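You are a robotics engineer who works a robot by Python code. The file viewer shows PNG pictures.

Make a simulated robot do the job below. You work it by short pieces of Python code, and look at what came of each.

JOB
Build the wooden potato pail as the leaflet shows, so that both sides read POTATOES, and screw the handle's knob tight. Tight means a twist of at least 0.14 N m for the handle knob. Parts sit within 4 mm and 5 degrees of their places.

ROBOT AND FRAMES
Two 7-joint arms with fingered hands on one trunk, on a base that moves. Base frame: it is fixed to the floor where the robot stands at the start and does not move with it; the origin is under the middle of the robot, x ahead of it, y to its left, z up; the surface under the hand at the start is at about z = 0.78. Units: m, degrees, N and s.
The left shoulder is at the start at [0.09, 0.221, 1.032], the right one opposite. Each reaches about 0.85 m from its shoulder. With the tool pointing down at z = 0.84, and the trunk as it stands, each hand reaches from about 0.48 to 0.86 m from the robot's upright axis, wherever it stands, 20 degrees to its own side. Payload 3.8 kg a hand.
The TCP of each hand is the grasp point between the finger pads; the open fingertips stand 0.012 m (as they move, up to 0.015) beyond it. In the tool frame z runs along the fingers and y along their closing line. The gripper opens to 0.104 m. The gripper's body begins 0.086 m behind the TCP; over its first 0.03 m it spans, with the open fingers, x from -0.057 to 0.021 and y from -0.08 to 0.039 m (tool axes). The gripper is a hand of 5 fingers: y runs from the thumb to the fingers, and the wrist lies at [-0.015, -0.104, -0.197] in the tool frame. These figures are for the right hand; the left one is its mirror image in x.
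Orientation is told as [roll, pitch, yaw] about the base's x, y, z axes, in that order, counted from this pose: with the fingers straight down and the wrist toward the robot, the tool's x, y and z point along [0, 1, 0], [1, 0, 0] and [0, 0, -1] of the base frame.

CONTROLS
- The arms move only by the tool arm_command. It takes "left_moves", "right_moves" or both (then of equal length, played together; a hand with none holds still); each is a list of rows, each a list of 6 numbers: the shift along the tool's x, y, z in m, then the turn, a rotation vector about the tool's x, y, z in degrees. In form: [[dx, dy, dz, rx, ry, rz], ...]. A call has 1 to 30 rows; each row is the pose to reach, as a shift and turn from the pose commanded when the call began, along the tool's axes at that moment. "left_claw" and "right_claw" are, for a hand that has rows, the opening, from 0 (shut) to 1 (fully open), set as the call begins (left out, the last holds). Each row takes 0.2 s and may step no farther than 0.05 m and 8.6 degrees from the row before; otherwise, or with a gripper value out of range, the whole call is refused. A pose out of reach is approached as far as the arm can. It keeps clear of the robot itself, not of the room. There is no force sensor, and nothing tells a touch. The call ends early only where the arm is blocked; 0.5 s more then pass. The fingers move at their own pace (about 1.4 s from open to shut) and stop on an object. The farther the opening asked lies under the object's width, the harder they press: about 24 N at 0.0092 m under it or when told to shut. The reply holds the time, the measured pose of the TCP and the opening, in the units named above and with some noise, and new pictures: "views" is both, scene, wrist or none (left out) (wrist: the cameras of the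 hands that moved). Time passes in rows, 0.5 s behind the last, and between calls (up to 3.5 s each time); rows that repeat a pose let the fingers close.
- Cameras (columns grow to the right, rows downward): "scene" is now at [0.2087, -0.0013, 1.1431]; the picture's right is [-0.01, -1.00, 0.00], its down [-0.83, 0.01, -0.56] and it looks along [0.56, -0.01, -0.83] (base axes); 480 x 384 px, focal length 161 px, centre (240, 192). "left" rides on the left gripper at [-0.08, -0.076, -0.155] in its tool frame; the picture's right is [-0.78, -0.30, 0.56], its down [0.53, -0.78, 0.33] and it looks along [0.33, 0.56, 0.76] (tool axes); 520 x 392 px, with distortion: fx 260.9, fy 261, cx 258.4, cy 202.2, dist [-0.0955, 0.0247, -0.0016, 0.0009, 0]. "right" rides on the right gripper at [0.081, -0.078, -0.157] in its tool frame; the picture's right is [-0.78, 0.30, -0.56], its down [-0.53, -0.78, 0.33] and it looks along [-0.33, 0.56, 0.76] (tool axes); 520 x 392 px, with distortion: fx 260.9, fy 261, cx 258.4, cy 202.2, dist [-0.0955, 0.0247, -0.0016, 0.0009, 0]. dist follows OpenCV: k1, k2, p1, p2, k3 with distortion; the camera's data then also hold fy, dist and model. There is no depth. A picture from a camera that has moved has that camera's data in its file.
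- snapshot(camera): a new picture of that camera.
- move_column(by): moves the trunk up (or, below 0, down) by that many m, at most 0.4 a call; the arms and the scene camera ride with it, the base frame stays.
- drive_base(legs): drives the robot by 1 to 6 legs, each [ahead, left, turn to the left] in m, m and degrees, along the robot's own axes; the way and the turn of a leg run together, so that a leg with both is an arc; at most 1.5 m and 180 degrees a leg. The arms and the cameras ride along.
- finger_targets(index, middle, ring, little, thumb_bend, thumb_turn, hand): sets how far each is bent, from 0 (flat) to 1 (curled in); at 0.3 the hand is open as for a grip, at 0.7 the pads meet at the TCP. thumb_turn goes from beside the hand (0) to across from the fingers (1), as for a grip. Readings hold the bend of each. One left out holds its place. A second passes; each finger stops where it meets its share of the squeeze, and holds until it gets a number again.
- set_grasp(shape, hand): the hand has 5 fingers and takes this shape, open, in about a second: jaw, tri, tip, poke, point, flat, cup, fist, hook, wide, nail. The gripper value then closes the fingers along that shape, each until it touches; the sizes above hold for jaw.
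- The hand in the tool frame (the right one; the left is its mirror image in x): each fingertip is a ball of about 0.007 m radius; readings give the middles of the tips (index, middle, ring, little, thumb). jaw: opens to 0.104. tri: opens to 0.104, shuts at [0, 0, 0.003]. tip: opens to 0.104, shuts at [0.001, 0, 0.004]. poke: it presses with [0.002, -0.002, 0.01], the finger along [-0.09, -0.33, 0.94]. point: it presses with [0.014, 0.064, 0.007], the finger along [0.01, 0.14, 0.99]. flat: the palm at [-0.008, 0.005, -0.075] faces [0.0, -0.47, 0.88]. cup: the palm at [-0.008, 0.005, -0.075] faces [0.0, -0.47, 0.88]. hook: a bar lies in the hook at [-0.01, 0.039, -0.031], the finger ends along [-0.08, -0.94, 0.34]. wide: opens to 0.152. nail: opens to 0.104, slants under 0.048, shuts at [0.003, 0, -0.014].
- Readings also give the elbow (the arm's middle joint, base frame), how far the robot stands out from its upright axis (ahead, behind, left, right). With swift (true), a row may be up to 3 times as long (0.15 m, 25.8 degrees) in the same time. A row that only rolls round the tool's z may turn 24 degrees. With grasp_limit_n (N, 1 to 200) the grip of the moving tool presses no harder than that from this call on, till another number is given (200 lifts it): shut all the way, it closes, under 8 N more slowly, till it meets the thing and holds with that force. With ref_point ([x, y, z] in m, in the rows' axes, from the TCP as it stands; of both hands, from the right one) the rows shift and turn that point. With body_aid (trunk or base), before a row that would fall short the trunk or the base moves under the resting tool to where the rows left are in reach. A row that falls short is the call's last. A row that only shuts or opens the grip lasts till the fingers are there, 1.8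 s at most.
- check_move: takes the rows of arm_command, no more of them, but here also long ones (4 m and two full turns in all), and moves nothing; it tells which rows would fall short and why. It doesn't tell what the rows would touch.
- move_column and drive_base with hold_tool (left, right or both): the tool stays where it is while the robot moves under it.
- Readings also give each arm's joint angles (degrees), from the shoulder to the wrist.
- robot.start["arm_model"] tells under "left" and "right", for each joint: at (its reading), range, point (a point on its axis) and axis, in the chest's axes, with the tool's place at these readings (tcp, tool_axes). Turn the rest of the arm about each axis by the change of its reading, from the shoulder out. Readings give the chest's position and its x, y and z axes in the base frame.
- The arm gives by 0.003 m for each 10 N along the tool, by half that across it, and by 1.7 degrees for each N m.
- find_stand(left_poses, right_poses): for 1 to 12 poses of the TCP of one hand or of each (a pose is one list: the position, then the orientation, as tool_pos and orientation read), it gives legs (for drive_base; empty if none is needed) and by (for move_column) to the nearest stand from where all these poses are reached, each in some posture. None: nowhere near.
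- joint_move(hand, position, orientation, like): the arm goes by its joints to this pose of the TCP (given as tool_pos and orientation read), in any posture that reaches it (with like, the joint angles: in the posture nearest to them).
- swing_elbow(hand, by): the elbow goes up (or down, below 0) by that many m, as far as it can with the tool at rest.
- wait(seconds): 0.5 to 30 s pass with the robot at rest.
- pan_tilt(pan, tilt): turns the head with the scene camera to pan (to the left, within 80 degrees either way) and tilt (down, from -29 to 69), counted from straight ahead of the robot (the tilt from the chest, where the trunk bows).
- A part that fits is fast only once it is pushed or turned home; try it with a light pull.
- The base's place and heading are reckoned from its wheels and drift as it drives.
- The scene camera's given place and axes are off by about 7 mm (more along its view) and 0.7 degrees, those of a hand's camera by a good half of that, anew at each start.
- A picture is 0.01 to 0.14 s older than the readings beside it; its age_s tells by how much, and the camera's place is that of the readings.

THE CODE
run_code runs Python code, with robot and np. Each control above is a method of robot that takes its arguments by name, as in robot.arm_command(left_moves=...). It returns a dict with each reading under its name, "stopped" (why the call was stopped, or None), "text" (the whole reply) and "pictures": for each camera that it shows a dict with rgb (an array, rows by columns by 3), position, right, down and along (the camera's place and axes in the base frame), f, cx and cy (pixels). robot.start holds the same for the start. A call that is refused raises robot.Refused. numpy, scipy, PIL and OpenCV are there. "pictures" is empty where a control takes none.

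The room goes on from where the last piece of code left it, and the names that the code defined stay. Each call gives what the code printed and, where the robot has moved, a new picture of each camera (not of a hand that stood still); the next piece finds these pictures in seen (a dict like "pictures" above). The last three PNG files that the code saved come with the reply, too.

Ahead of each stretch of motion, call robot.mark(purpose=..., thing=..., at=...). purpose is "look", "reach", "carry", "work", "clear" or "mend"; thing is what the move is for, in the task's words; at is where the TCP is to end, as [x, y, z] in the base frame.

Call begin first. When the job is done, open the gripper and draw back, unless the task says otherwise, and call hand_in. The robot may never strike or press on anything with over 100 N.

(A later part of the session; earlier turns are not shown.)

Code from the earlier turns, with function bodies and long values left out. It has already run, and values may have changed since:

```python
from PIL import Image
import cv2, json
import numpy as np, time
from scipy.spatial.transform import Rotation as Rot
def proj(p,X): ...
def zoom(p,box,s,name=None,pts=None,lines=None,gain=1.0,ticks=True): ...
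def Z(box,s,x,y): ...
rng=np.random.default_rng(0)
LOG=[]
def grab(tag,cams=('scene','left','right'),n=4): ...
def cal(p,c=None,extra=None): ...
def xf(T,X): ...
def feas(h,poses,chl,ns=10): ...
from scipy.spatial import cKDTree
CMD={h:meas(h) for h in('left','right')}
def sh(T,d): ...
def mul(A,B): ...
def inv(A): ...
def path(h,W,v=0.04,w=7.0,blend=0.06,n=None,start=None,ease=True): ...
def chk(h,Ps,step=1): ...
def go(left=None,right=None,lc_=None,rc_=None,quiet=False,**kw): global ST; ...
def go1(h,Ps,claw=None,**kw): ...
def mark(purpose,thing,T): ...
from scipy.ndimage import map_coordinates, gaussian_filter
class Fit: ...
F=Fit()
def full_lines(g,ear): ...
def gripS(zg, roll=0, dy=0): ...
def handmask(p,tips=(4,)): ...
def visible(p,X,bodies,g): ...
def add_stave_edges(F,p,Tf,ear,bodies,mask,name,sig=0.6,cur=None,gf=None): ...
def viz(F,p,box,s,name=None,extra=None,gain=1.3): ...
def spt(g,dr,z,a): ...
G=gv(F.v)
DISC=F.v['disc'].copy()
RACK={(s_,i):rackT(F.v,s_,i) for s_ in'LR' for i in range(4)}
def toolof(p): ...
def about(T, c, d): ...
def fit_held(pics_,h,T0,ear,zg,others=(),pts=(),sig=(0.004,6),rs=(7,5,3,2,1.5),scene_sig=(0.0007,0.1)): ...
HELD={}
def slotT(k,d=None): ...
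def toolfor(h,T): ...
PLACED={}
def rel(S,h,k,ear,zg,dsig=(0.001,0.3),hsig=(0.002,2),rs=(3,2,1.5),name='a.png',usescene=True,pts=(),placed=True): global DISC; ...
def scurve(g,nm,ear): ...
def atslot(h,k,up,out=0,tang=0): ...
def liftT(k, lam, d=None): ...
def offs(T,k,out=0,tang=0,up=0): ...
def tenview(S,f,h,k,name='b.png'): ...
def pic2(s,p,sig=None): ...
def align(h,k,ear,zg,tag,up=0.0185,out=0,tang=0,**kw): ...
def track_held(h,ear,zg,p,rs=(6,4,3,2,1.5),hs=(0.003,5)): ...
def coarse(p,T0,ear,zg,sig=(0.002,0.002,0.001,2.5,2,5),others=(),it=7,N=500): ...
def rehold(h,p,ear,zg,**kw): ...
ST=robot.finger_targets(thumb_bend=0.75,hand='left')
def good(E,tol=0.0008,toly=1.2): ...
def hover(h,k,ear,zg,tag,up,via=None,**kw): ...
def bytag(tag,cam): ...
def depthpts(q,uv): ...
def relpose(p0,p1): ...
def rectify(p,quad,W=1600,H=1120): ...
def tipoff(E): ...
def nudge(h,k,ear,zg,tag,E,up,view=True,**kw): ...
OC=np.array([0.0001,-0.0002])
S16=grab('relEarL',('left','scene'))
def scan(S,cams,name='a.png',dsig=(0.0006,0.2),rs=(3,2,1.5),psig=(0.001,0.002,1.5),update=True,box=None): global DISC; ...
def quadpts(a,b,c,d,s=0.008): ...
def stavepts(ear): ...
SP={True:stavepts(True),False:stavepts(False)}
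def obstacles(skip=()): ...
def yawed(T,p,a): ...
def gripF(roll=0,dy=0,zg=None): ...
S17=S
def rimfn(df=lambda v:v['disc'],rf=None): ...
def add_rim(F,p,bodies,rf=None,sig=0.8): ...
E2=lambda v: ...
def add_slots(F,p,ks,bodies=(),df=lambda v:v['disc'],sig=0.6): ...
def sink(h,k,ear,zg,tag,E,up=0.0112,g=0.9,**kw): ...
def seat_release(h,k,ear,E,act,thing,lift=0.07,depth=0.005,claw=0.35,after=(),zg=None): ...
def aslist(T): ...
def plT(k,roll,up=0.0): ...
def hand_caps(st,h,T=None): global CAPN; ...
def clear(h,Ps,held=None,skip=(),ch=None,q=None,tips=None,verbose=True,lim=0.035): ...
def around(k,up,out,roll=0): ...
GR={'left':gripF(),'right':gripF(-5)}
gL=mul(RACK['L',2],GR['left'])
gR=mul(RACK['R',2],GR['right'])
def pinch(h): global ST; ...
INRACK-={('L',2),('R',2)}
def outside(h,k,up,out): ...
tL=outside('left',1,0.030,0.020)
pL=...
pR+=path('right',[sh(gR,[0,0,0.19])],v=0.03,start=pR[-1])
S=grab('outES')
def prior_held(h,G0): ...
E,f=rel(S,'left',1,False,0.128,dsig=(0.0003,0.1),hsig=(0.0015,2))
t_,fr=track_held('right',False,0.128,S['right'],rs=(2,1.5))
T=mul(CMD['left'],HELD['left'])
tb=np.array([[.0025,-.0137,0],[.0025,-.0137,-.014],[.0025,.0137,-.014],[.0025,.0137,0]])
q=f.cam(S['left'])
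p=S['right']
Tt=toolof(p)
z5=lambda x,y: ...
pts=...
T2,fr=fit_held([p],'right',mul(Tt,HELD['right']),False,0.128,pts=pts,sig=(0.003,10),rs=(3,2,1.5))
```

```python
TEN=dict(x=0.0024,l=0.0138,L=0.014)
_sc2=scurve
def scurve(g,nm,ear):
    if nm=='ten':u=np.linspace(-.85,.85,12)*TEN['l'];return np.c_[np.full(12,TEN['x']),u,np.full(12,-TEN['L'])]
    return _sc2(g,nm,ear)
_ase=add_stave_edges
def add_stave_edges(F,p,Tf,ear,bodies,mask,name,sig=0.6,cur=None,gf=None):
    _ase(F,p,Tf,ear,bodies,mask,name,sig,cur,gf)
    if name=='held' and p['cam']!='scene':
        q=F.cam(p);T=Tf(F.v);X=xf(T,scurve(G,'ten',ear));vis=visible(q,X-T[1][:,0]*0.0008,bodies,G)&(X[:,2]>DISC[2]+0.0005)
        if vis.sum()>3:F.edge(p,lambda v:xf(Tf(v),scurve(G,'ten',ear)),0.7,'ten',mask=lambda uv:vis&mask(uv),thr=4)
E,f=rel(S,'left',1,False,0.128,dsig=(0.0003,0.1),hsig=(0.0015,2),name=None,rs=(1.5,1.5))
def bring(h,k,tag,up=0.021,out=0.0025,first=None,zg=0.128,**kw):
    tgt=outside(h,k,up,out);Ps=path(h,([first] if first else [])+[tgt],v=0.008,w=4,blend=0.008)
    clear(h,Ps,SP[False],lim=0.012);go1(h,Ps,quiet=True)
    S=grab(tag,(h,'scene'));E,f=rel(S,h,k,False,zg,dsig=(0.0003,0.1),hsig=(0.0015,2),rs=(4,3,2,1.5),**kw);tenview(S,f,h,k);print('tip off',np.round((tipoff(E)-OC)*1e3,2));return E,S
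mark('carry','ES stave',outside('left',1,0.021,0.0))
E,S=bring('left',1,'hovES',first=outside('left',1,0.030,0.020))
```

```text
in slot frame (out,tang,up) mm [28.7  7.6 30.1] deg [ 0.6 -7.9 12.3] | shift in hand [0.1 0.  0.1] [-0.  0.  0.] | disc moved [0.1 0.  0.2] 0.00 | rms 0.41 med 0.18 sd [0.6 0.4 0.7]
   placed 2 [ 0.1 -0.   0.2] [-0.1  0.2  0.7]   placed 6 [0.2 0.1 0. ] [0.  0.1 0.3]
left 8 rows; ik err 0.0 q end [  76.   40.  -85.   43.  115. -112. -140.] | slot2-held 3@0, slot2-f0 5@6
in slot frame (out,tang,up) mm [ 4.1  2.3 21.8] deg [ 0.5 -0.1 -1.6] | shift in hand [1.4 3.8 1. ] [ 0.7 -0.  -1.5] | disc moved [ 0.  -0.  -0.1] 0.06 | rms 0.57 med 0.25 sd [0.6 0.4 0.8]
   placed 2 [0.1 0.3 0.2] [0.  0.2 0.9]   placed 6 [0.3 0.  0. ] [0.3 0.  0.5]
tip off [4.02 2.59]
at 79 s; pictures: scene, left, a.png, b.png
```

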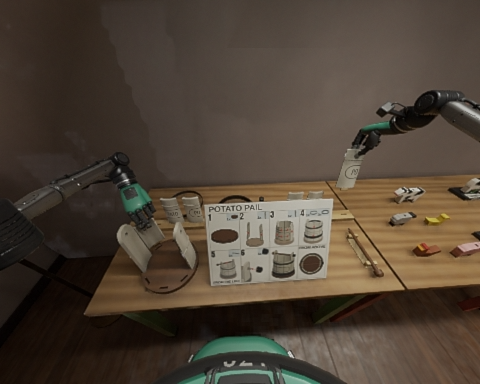

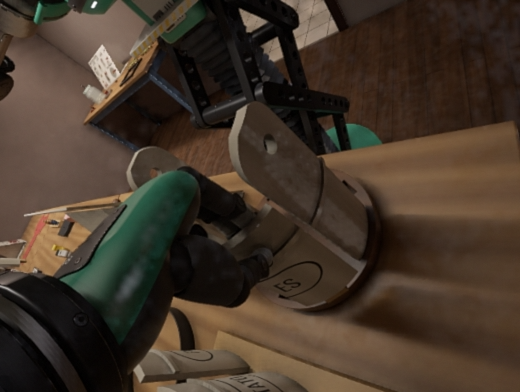

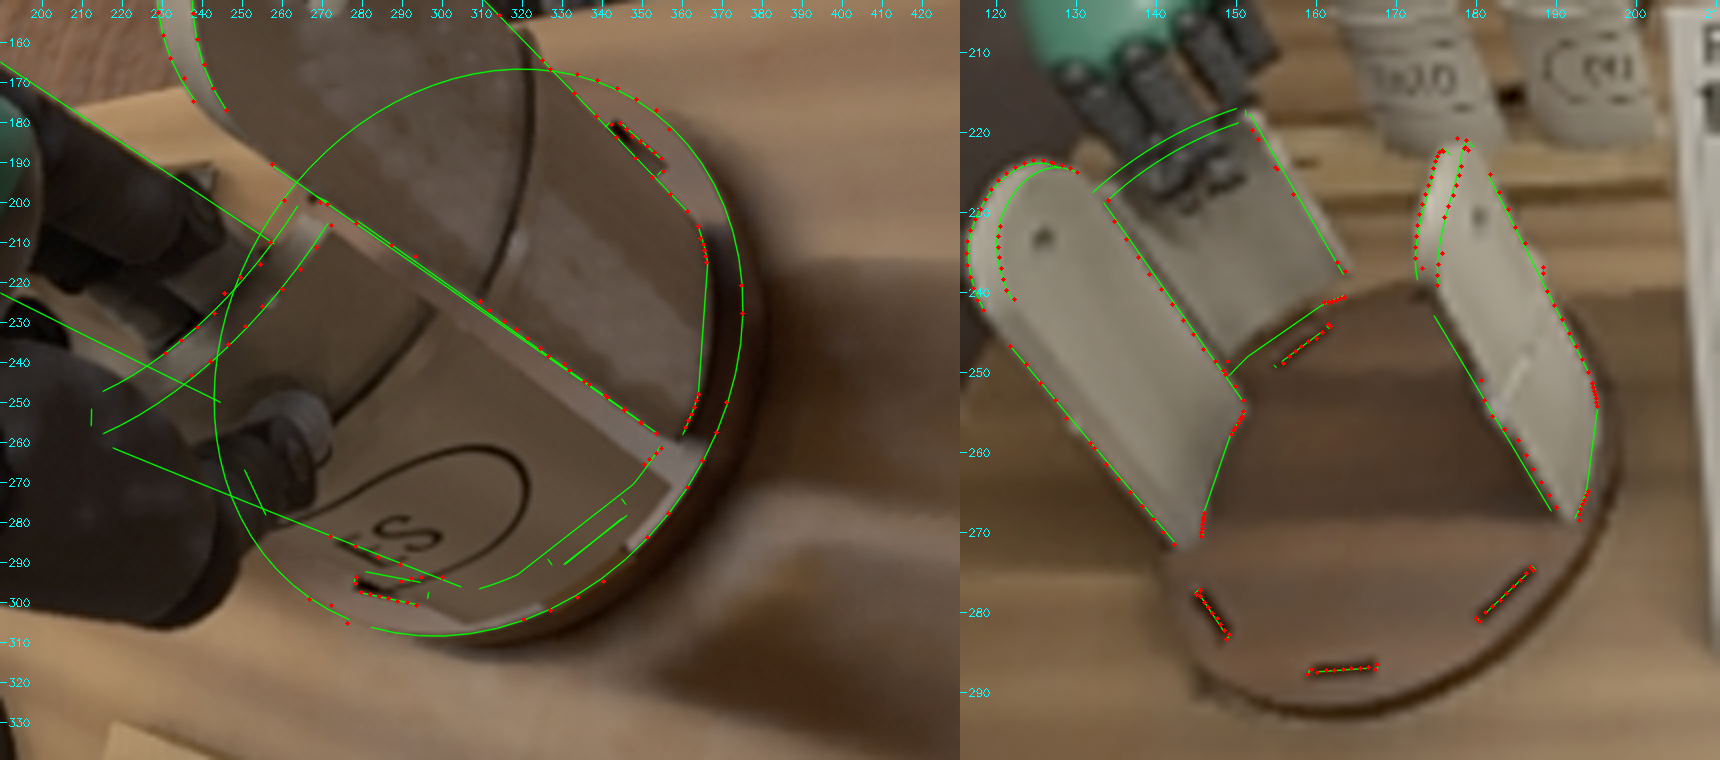

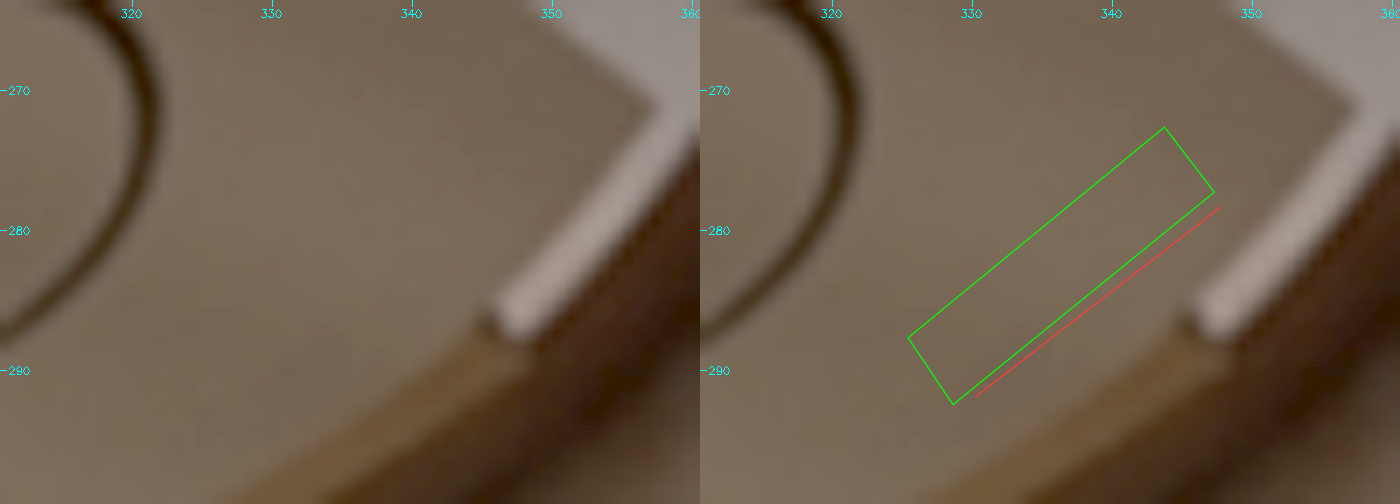

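```python
print([(p['tag'],p['st']['left_bend']) for p in LOG if p['cam']=='left' and p['tag'] in('press2EarL','press3EarL','pull2EarL','outES','hovES')],ST['left_fingertips'])
def coarse2(p,T0,ear,zg,others=(),sig=(0.0015,0.001,0.001,2.5,4,5)):
    # several starts; keep the best by the edge fit
    best=None
    for dp in(0,-4,4):
        T=coarse(p,about(T0,[0,0,zg],np.r_[0,0,0,0,np.radians(dp),0]),ear,zg,sig=sig,others=others,N=350)
        T,f=fit_held([p],p['cam'],T,ear,zg,others=others,rs=(2,1.5),sig=(0.0015,2))
        sc_=0
        for t in f.terms:
            r=f.tres(t,f.v,{});sc_+=(np.abs(r)<1).sum()*(2 if t['name']=='bot' else 1)
        if best is None or sc_>best[0]:best=(sc_,T)
    return best[1]
def rehold2(h,p,ear=False,zg=0.128,**kw):
    Tt=toolof(p);oth=[(slotT(j),PLACED[j]['ear']) for j in PLACED];old=HELD[h];HELD[h]=mul(inv(Tt),coarse2(p,mul(Tt,HELD[h]),ear,zg,others=oth,**kw))
    ch=mul(inv(old),HELD[h]);D=mul(gripS(zg),HELD[h]);print('coarse shift',np.round(ch[0]*1e3,1),'rot in hand',np.round(np.degrees(Rot.from_matrix(D[1]).as_rotvec()),1))
t0=time.time();rehold2('left',S['left']);print(time.time()-t0)
E,f=rel(S,'left',1,False,0.128,dsig=(0.0003,0.1),hsig=(0.0015,2));tenview(S,f,'left',1)
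print(chk('left',path('left',[outside('left',1,0.02,0.003),outside('left',1,0,0)])))
SR=grab('rwait3',('right',));print(track_held('right',False,0.128,SR['right'],rs=(3,1.5))[0])
```

```text
[('press2EarL', [0.65, 0.66, 1.0, 1.0, 0.69, 1.0]), ('press3EarL', [0.66, 0.67, 1.0, 1.0, 0.7, 1.0]), ('pull2EarL', [0.66, 0.67, 1.0, 1.0, 0.7, 1.0]), ('outES', [0.57, 0.61, 0.95, 0.96, 0.71, 1.0]), ('hovES', [0.6, 0.63, 0.95, 0.96, 0.68, 1.0])] [[-0.0064, 0.0166, 0.0059], [0.0113, 0.0135, 0.0055], [0.0249, -0.0069, -0.0556], [0.0368, -0.0077, -0.0615], [-0.0012, -0.003, -0.0003]]
coarse shift [11.4  3.4  0.4] rot in hand [  3.2 -12.1   8.5]
0.8531641960144043
in slot frame (out,tang,up) mm [14.6  5.2 20.8] deg [ 1.7 -4.7 -4.1] | shift in hand [-0.9 -0.3 -1.1] [-0.1 -0.1 -0.4] | disc moved [0.  0.1 0.2] 0.02 | rms 0.56 med 0.29 sd [0.6 0.4 0.6]
   placed 2 [0.  0.2 0.3] [0.1 0.3 0.8]   placed 6 [0.2 0.  0. ] [ 0.3 -0.   0.5]
every row is in reach
left fingertips at the last pose, as now bent (base frame): [[0.444, 0.323, 0.93], [0.456, 0.312, 0.931], [0.488, 0.325, 0.987], [0.497, 0.318, 0.994], [0.462, 0.332, 0.932]]
right tenon [ -7.7 -25.5 127.1] rot [  4.1 -11.9  -4.4] rms 0.47
at 79 s; pictures: scene, a.png, b.png
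```

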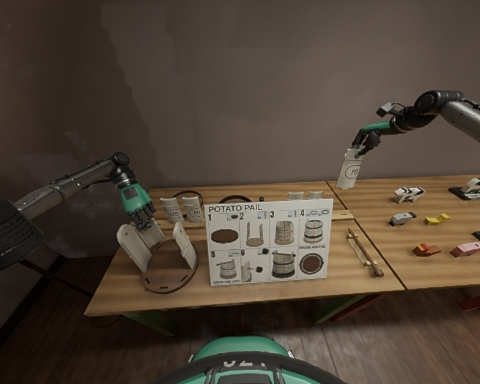

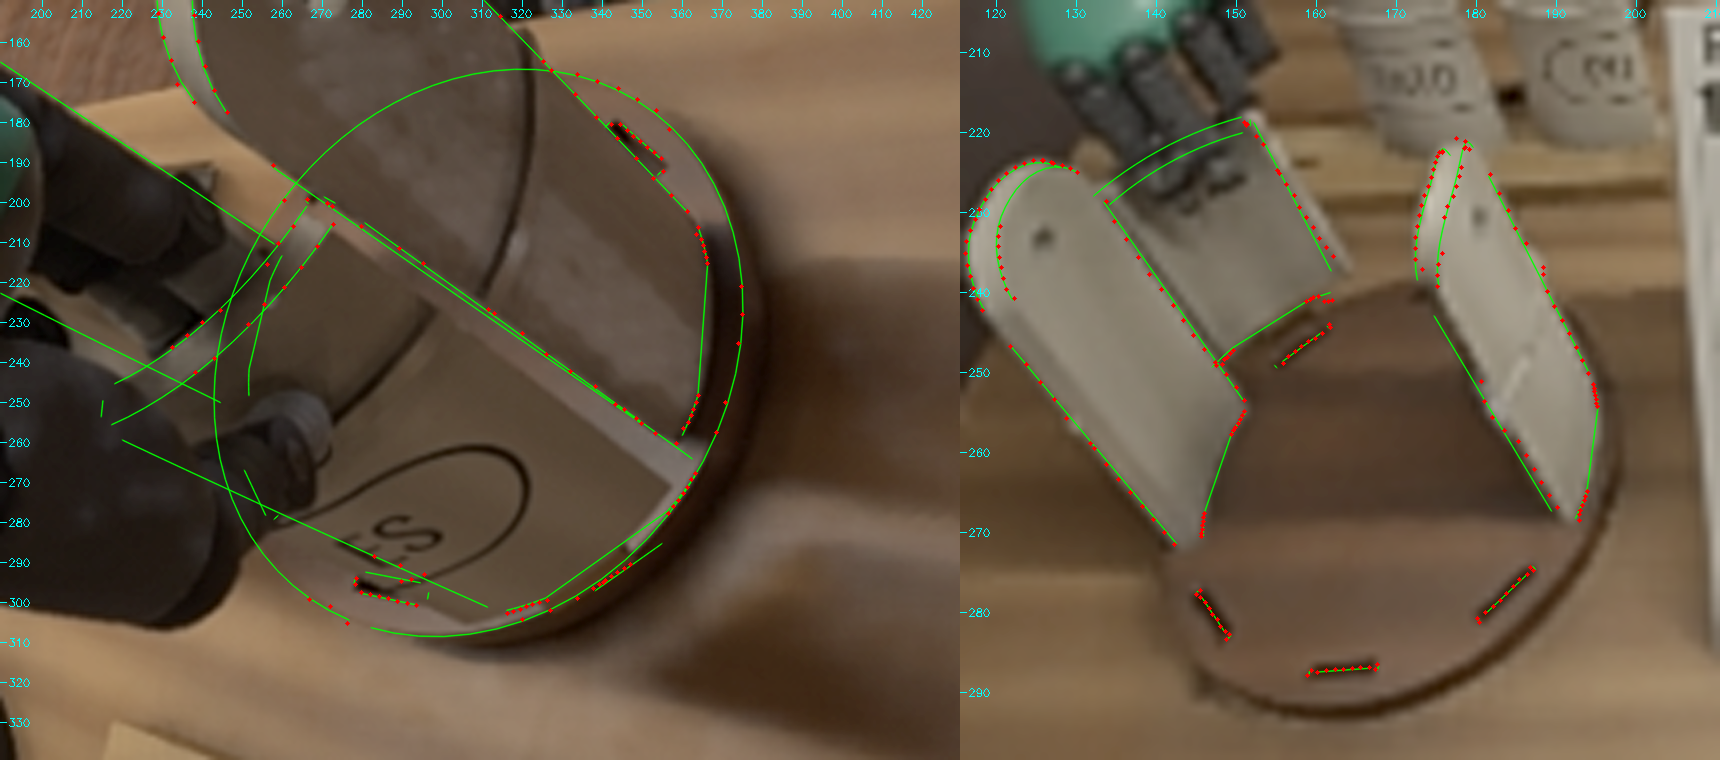

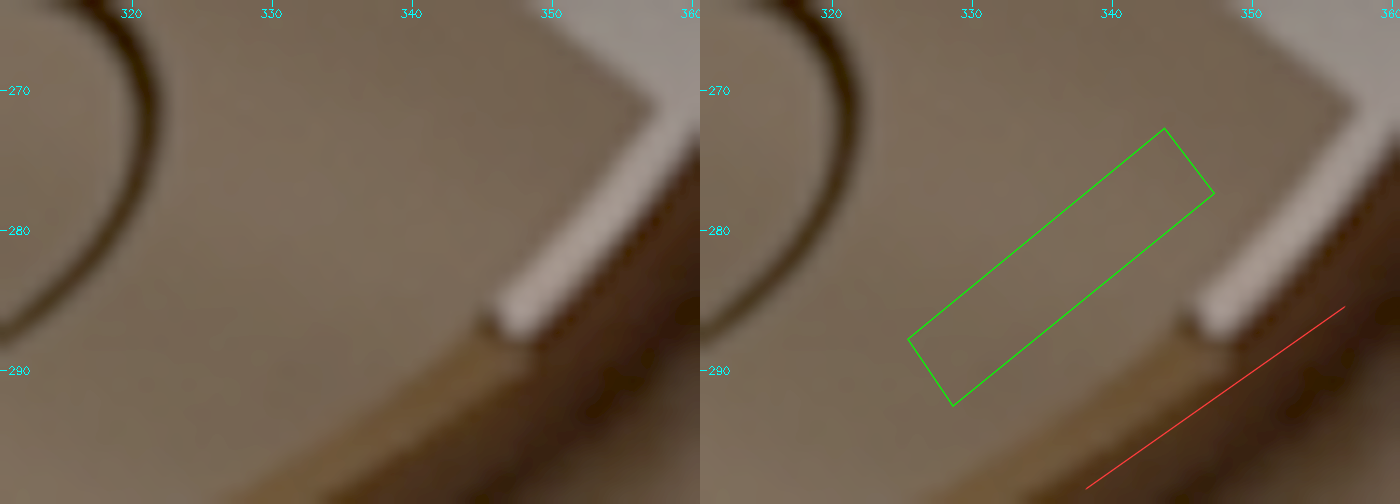

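```python
def unwrap(p,T,s=5000):
    z,y=np.meshgrid(np.arange(0.152,-0.004,-1/s),np.arange(-0.04,0.04,1/s),indexing='ij');R=G['Ro']-G['k']*z;a=y/R
    uv=proj(p,xf(T,np.stack([R*np.cos(a)-G['Rs'],R*np.sin(a),z],-1))).astype(np.float32);im=cv2.remap(p['rgb'],uv[...,0],uv[...,1],cv2.INTER_CUBIC)
    im=(255*(im/255.)**0.7).astype(np.uint8)
    for zz in np.arange(0,0.151,0.01):r=int((0.152-zz)*s);cv2.line(im,(0,r),(8,r),(0,255,255));cv2.putText(im,'%d'%round(zz*1e3),(10,r+4),0,0.35,(0,255,255))
    for yy in np.arange(-0.03,0.031,0.01):c=int((yy+0.04)*s);cv2.line(im,(c,0),(c,8),(0,255,255));cv2.putText(im,'%d'%round(yy*1e3),(c-8,20),0,0.35,(0,255,255))
    return im
Image.fromarray(np.hstack([unwrap(F.cam(S17['right']),RACK['L',0]),unwrap(F.cam(S16['left']),RACK['L',2]),unwrap(cal(bytag('atES','left')),RACK['L',1]),unwrap(cal(SR['right']),mul(toolof(SR['right']),HELD['right']))])).save('a.png')
```

```text
at 79 s; pictures: a.png
```

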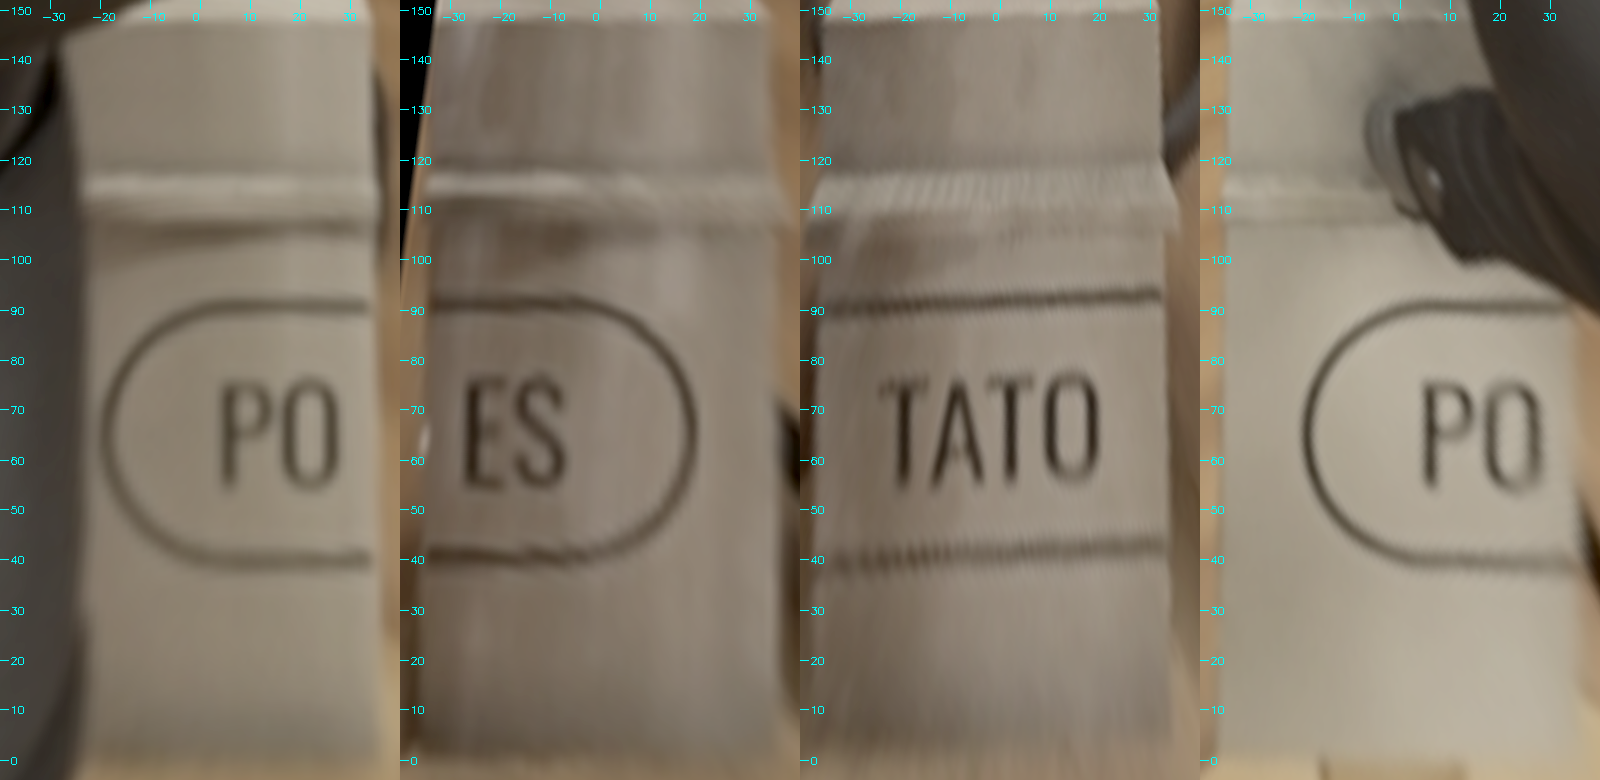

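```python
KIND={'left':'ES','right':'PO'}
def onface(y,z):
    y,z=np.broadcast_arrays(np.asarray(y,float),np.asarray(z,float));R=G['Ro']-G['k']*z;a=y/R;return np.stack([R*np.cos(a)-G['Rs'],R*np.sin(a),z],-1)
def printlines(kind):
    if kind=='TATO':u=np.linspace(-.03,.03,16);return [onface(u,0.091),onface(u,0.040)]
    s=1 if kind=='ES' else -1;t=np.radians(np.linspace(90,-90,21));u=np.linspace(-.029,-.0105,6)
    return [onface(s*np.r_[u,-0.0068+0.0255*np.cos(t),u[::-1]],np.r_[0.091+0*u,0.0655+0.0255*np.sin(t),0.040+0*u])]
_ase2=add_stave_edges
CUR={'h':'left'}
def add_stave_edges(F,p,Tf,ear,bodies,mask,name,sig=0.6,cur=None,gf=None):
    _ase2(F,p,Tf,ear,bodies,mask,name,sig,cur,gf)
    if name in('held','') and p['cam']!='scene' and not ear:
        q=F.cam(p)
        for X in printlines(KIND[p['cam']]):
            vis=visible(q,xf(Tf(F.v),X+[0.0005,0,0]),bodies,G)
            F.edge(p,(lambda X:lambda v:xf(Tf(v),X))(X),0.6,'print',pol=2,mask=(lambda vis:lambda uv:vis&mask(uv))(vis),thr=3)
def coarse(p,T0,ear,zg,sig=(0.002,0.002,0.001,2.5,2,5),others=(),it=8,N=500):
    q=cal(p);g=G;m=handmask(p);Xs=[];Ds=[];typ=[];c0=proj(q,xf(T0,spt(g,0,0.07,0)))
    cur=[(scurve(g,nm,ear),nm) for nm in['bot','oA','oB','to','ti']+([] if ear else['tA','tB'])]+([] if ear else[(X+[0.0003,0,0],'print') for X in printlines(KIND[p['cam']])])
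    for X,nm in cur:
        D=np.gradient(X,axis=0);W=xf(T0,X);uv=proj(q,W);ok=m(uv)&visible(q,W,list(others)+([] if nm in('oA','oB','print') else[(T0,ear)]),g)
        Xs.append(X[ok]);Ds.append(D[ok]/np.linalg.norm(D[ok],axis=1)[:,None]);typ.append(np.full(ok.sum(),2 if nm=='print' else 1 if nm in('bot','oA','oB') else 0))
    X=np.vstack(Xs);D=np.vstack(Ds);typ=np.concatenate(typ)
    base=np.sqrt(p['rgb'].astype(float))*16;im=gaussian_filter(base,(0.6,0.6,0));gy=base.mean(2);val=np.clip(cv2.morphologyEx(gy,cv2.MORPH_BLACKHAT,np.ones((5,5))),0,30)
    def smp(u):return np.stack([map_coordinates(im[...,c],[u[...,1],u[...,0]],order=1,mode='nearest') for c in range(3)],-1)
    s0=np.r_[sig[:3],np.radians(sig[3:])];mu=np.zeros(6);Cv=np.diag(s0**2);c=np.array([0,0,zg])
    for k in range(it):
        d=rng.multivariate_normal(mu,Cv,N*(4 if k==0 else 1));R=Rot.from_rotvec(d[:,3:]).as_matrix()
        Y=np.einsum('nij,mj->nmi',R,X-c)+c+d[:,None,:3];Y2=Y+0.001*np.einsum('nij,mj->nmi',R,D)
        u=proj(q,xf(T0,Y));t=proj(q,xf(T0,Y2))-u;t/=np.linalg.norm(t,axis=2)[...,None];n=np.stack([-t[...,1],t[...,0]],-1);n*=np.sign(((u-c0)*n).sum(2))[...,None]
        w=2.0 if k<3 else 1.2;a=smp(u+w*n);b=smp(u-w*n);e=smp(u-(w+4)*n)
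        s=np.minimum(np.linalg.norm(a-b,axis=2),25)[:,typ<2].mean(1)-0.7*(np.minimum(np.linalg.norm(b-e,axis=2),25)*(typ==1))[:,typ<2].mean(1)-0.25*((d/s0)**2).sum(1)
        if (typ==2).any():sg=2.0 if k<2 else 1.2 if k<5 else 0.6;v=gaussian_filter(val,sg)*max(sg,1);s=s+1.3*np.minimum(map_coordinates(v,[u[:,typ==2,1],u[:,typ==2,0]],order=1,mode='nearest'),16).mean(1)
        i=np.argsort(-s)[:35];mu=d[i].mean(0);Cv=np.cov(d[i].T)*1.3+np.diag((s0*0.05)**2)
    return about(T0,c,mu)
HELD['left']=about(HELD['left'],[0,0,0.128],np.r_[-0.002,-0.003,0,np.radians([-3,1,0])])
rehold2('left',S['left'])
E,f=rel(S,'left',1,False,0.128,dsig=(0.0003,0.1),hsig=(0.0015,2));tenview(S,f,'left',1)
print(chk('left',path('left',[outside('left',1,0.02,0.003),outside('left',1,0,0)])))
```

```text
coarse shift [4.  0.1 1.7] rot in hand [  1.1 -11.6   7.3]
in slot frame (out,tang,up) mm [13.7 -4.3 22.6] deg [-0.4 -3.9 -4.7] | shift in hand [0.2 0.1 0.1] [ 0. -0.  0.] | disc moved [-0.  0.  0.] 0.03 | rms 0.48 med 0.27 sd [0.6 0.4 0.7]
   placed 2 [0.1 0.4 0.2] [0.  0.2 1. ]   placed 6 [0.2 0.  0. ] [ 0.3 -0.   0.4]
every row is in reach
left fingertips at the last pose, as now bent (base frame): [[0.439, 0.325, 0.928], [0.451, 0.314, 0.929], [0.484, 0.326, 0.984], [0.494, 0.318, 0.991], [0.457, 0.334, 0.931]]
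at 79 s; pictures: scene, a.png, b.png
```

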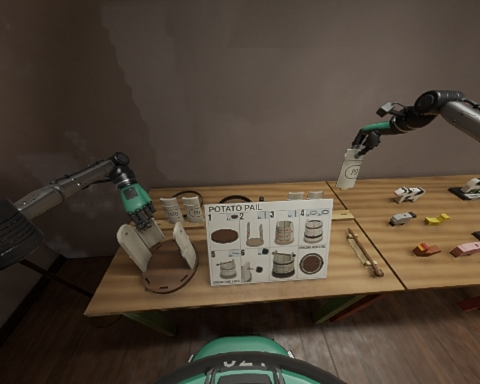

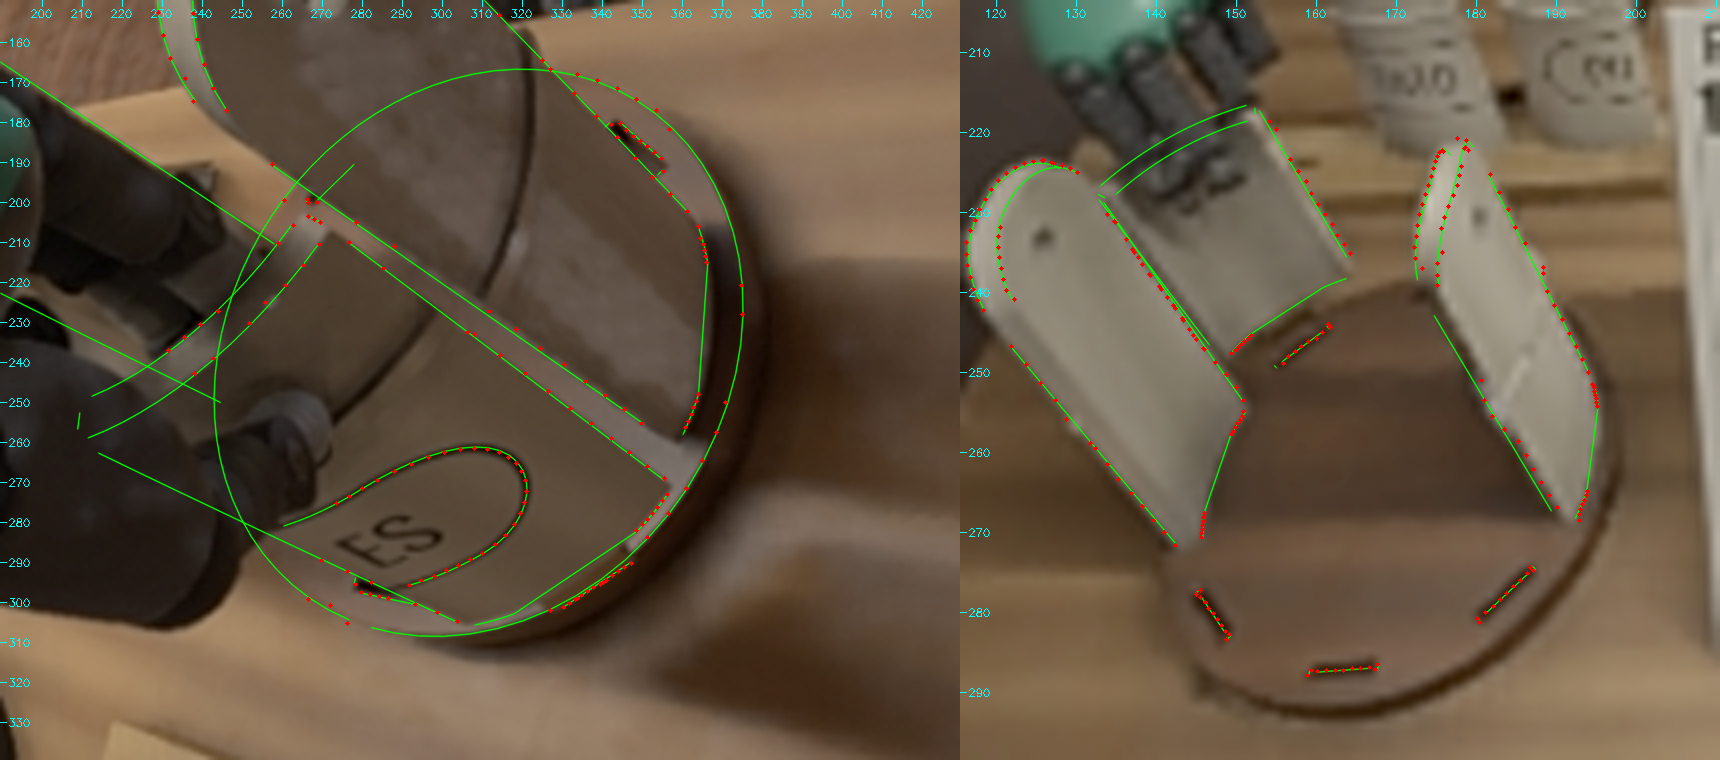

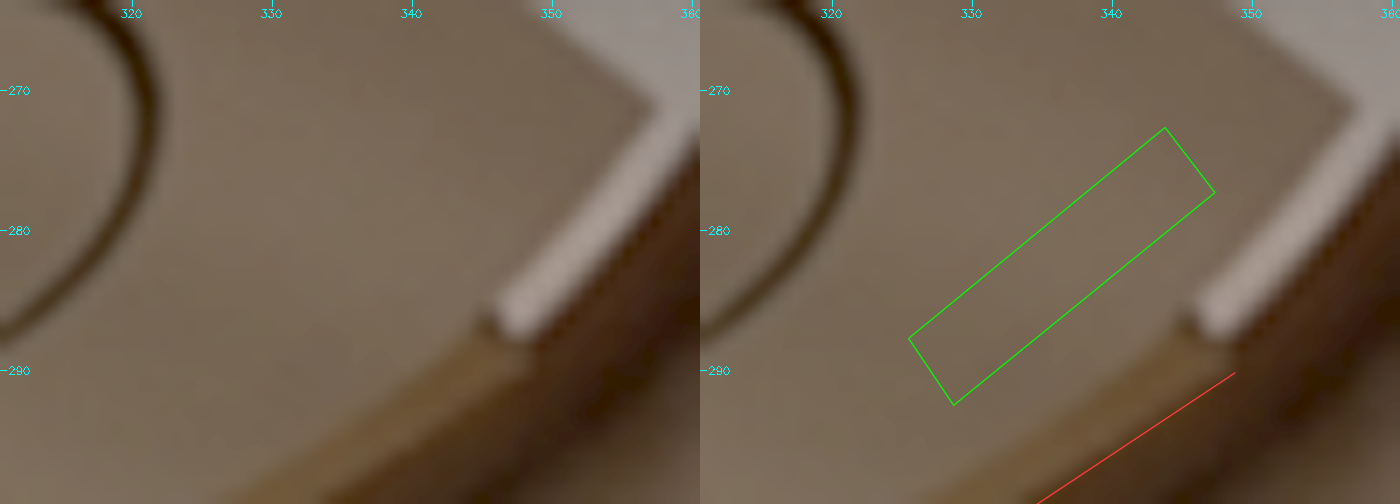

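```python
import inspect, linecache
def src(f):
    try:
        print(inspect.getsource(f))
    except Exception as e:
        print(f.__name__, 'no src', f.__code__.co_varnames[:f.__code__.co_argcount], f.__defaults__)
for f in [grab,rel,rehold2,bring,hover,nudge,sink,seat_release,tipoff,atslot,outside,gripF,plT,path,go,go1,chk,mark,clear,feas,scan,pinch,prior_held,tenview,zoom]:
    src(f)
```

```text
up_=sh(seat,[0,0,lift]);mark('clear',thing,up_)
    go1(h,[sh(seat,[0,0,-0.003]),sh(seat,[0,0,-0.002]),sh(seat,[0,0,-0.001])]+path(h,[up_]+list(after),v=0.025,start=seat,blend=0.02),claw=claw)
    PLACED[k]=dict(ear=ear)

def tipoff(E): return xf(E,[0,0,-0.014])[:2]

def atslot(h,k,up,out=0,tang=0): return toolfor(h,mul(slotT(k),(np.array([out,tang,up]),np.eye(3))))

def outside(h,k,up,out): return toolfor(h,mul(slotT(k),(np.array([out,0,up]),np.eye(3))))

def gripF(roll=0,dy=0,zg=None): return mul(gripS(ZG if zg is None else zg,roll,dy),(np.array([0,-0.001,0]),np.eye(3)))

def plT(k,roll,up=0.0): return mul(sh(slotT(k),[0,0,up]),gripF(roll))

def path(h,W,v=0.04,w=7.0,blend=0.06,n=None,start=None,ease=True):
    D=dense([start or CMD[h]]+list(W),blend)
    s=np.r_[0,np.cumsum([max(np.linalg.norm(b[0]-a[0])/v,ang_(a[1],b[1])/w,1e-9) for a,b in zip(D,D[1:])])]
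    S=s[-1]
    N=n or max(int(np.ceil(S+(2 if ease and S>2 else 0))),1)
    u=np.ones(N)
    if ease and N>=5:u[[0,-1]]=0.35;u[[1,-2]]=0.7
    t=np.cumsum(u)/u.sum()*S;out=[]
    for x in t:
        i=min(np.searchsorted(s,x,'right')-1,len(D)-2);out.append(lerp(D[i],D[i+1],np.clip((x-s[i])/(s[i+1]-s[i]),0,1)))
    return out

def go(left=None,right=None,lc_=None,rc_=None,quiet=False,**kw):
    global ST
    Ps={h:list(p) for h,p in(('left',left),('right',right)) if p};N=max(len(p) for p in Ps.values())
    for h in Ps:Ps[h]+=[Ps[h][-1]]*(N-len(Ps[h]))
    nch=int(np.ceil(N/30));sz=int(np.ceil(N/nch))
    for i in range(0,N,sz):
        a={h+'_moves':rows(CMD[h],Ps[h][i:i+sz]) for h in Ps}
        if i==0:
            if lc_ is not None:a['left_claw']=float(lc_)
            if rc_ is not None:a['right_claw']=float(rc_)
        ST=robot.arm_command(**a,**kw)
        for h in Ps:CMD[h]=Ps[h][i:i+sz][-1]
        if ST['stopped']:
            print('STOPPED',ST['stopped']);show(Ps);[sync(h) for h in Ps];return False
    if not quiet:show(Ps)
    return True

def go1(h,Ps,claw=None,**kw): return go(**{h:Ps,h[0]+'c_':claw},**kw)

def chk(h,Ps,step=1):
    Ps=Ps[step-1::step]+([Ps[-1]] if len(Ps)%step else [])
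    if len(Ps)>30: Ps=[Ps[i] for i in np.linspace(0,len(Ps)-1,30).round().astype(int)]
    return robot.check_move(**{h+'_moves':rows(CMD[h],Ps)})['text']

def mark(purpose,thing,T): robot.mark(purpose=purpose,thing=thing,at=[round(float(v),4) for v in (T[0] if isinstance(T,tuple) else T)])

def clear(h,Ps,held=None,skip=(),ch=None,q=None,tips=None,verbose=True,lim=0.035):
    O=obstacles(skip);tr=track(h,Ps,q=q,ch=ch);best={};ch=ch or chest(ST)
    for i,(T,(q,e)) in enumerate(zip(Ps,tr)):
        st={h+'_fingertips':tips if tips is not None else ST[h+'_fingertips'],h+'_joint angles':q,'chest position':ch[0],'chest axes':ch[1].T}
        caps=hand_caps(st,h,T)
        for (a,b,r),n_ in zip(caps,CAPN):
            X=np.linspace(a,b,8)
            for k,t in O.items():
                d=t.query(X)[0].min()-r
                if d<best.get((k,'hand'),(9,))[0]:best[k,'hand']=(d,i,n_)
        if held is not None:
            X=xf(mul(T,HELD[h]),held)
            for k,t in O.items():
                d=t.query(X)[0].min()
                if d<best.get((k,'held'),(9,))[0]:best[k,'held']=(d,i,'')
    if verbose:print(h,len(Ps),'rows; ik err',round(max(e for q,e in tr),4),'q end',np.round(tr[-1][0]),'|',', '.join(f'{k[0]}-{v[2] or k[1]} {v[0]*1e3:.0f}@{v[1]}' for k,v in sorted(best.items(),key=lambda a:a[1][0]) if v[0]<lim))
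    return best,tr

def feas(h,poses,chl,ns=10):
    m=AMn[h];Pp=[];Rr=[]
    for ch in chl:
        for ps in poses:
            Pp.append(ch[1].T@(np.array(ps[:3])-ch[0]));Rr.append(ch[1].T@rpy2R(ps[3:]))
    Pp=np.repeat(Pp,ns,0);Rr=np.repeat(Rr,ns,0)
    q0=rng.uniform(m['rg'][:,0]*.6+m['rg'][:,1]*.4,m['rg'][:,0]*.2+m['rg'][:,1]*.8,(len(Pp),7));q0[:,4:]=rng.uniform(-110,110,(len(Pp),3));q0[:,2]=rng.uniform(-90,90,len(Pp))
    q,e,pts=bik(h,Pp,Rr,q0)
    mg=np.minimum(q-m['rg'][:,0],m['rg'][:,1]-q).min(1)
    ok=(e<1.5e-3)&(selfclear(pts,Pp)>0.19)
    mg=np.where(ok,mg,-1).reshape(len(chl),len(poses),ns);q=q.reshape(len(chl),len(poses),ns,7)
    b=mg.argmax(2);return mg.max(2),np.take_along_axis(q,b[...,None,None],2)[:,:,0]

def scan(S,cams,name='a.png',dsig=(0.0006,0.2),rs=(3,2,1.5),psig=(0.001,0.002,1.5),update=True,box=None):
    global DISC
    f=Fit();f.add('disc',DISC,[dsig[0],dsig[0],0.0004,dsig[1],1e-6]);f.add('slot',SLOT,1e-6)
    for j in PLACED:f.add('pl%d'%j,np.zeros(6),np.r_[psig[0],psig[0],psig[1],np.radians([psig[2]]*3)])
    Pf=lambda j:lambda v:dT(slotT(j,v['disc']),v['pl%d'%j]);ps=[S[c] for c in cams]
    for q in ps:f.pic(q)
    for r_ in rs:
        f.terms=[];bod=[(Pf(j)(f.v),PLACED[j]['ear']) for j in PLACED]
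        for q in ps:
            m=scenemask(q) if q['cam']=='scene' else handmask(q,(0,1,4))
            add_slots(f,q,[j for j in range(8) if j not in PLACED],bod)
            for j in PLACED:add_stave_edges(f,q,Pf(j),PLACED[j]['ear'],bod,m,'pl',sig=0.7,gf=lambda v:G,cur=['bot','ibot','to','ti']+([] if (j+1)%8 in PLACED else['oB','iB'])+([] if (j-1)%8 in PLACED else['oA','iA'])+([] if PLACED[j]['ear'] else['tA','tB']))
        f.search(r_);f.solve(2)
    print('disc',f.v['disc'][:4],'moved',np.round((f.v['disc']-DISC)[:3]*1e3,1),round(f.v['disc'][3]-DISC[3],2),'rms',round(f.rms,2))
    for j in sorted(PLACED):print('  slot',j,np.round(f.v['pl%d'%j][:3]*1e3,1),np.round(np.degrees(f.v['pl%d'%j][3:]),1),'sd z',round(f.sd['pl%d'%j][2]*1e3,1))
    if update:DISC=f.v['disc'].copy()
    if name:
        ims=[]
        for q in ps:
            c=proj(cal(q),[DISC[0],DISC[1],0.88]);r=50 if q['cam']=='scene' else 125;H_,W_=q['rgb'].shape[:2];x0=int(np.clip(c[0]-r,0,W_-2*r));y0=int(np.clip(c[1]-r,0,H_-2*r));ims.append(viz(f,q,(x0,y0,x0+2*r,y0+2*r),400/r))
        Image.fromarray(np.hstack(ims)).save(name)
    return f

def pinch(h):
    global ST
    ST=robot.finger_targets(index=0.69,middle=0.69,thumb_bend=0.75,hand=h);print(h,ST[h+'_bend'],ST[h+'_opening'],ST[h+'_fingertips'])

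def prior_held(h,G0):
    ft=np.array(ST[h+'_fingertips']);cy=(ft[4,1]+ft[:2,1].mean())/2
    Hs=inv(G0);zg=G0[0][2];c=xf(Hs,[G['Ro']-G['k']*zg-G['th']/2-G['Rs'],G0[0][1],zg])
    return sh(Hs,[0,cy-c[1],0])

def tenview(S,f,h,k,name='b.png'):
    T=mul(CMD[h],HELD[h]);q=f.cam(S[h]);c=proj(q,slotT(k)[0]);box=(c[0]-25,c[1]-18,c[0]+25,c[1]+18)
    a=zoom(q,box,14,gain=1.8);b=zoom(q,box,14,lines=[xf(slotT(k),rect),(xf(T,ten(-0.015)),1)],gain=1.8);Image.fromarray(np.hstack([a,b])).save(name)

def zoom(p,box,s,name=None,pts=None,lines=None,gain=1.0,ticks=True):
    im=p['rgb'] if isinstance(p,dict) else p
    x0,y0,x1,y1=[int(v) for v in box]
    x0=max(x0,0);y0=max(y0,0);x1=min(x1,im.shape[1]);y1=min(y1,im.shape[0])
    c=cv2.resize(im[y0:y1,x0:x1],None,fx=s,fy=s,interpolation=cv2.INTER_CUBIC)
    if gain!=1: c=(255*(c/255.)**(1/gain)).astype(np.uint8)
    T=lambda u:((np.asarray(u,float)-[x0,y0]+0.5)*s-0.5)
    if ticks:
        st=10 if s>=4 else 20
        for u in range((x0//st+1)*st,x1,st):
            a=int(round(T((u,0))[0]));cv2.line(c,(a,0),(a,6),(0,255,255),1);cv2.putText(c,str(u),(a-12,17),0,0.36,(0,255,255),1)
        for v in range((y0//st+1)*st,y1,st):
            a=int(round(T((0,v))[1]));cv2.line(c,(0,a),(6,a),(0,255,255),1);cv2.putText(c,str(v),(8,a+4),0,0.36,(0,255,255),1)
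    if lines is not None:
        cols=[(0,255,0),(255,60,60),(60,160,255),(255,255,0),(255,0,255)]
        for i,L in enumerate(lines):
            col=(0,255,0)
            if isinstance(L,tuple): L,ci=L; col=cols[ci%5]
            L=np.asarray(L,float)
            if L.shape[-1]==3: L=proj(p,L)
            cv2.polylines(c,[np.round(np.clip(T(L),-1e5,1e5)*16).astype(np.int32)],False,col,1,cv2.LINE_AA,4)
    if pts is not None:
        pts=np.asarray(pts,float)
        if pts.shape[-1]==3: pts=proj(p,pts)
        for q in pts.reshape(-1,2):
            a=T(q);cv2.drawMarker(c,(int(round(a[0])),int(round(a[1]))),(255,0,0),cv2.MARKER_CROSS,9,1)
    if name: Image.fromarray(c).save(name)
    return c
at 79 s; pictures: none, as the robot has not moved
```

```python
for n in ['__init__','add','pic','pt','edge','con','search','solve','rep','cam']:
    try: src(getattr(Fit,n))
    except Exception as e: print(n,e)
S=grab('resume',['scene','left','right'],2)
Image.fromarray(cv2.resize(S['scene']['rgb'],None,fx=2,fy=2,interpolation=cv2.INTER_CUBIC)).save('a.png')
Image.fromarray(cv2.resize(S['left']['rgb'],None,fx=2,fy=2,interpolation=cv2.INTER_CUBIC)).save('b.png')
Image.fromarray(cv2.resize(S['right']['rgb'],None,fx=2,fy=2,interpolation=cv2.INTER_CUBIC)).save('c.png')
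```

```text
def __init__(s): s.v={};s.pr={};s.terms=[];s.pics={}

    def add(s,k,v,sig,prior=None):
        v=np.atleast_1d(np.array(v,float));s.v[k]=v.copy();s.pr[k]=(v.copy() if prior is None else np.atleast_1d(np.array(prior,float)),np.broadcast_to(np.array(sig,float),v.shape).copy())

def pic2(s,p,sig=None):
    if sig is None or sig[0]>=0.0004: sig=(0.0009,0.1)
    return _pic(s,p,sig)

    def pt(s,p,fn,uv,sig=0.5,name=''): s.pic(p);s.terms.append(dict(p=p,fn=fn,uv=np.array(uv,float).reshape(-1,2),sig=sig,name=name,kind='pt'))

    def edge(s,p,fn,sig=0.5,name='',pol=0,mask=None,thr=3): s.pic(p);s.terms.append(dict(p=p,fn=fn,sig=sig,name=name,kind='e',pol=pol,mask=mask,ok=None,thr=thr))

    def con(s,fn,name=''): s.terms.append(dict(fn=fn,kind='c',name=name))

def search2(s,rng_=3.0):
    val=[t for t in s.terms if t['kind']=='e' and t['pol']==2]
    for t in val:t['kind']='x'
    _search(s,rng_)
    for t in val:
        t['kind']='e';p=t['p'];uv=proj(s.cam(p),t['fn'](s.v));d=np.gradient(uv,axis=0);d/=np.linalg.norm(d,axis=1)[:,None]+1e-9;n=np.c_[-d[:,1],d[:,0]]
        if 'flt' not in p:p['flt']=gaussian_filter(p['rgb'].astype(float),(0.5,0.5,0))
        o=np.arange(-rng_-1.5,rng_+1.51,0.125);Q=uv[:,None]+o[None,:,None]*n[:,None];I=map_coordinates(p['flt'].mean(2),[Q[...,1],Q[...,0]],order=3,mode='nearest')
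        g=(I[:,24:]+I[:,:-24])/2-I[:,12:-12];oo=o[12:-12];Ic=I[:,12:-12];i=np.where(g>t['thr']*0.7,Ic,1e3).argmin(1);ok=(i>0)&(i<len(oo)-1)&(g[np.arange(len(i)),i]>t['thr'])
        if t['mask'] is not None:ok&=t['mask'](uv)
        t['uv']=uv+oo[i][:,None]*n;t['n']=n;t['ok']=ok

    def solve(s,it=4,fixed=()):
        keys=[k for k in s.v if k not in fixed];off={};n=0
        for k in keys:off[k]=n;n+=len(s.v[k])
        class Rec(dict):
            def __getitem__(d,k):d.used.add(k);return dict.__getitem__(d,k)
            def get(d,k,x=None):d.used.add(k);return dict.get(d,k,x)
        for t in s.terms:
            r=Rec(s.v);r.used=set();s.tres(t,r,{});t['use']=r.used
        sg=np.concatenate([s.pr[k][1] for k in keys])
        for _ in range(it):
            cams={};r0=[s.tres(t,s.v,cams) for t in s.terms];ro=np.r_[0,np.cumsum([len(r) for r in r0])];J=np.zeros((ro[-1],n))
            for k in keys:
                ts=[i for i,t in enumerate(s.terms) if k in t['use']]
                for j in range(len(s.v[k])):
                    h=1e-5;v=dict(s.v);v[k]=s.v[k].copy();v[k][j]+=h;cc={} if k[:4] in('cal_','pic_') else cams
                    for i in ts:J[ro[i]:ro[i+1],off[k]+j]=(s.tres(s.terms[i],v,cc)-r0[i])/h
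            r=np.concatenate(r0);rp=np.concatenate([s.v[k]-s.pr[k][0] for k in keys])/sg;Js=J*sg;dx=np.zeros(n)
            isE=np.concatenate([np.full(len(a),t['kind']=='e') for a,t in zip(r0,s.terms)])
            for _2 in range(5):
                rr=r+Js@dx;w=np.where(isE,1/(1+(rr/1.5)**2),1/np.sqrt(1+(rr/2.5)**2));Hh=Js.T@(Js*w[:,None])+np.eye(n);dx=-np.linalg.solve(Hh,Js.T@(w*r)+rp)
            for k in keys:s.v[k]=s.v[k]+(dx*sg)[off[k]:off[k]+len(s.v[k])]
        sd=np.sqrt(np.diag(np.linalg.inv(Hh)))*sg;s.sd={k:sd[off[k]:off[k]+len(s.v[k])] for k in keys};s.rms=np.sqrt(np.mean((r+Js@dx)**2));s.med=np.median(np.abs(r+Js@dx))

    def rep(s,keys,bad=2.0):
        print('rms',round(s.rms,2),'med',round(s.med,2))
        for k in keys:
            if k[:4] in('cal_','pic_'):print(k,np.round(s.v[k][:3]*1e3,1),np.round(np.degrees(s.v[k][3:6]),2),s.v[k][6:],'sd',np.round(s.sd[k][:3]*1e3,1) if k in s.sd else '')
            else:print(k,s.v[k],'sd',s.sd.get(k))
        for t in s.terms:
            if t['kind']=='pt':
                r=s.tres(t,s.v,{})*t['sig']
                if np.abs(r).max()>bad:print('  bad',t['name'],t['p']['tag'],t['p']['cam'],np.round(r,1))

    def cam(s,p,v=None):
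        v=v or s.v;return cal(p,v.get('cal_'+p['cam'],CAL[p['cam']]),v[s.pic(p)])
at 79 s; pictures: a.png, b.png, c.png
```

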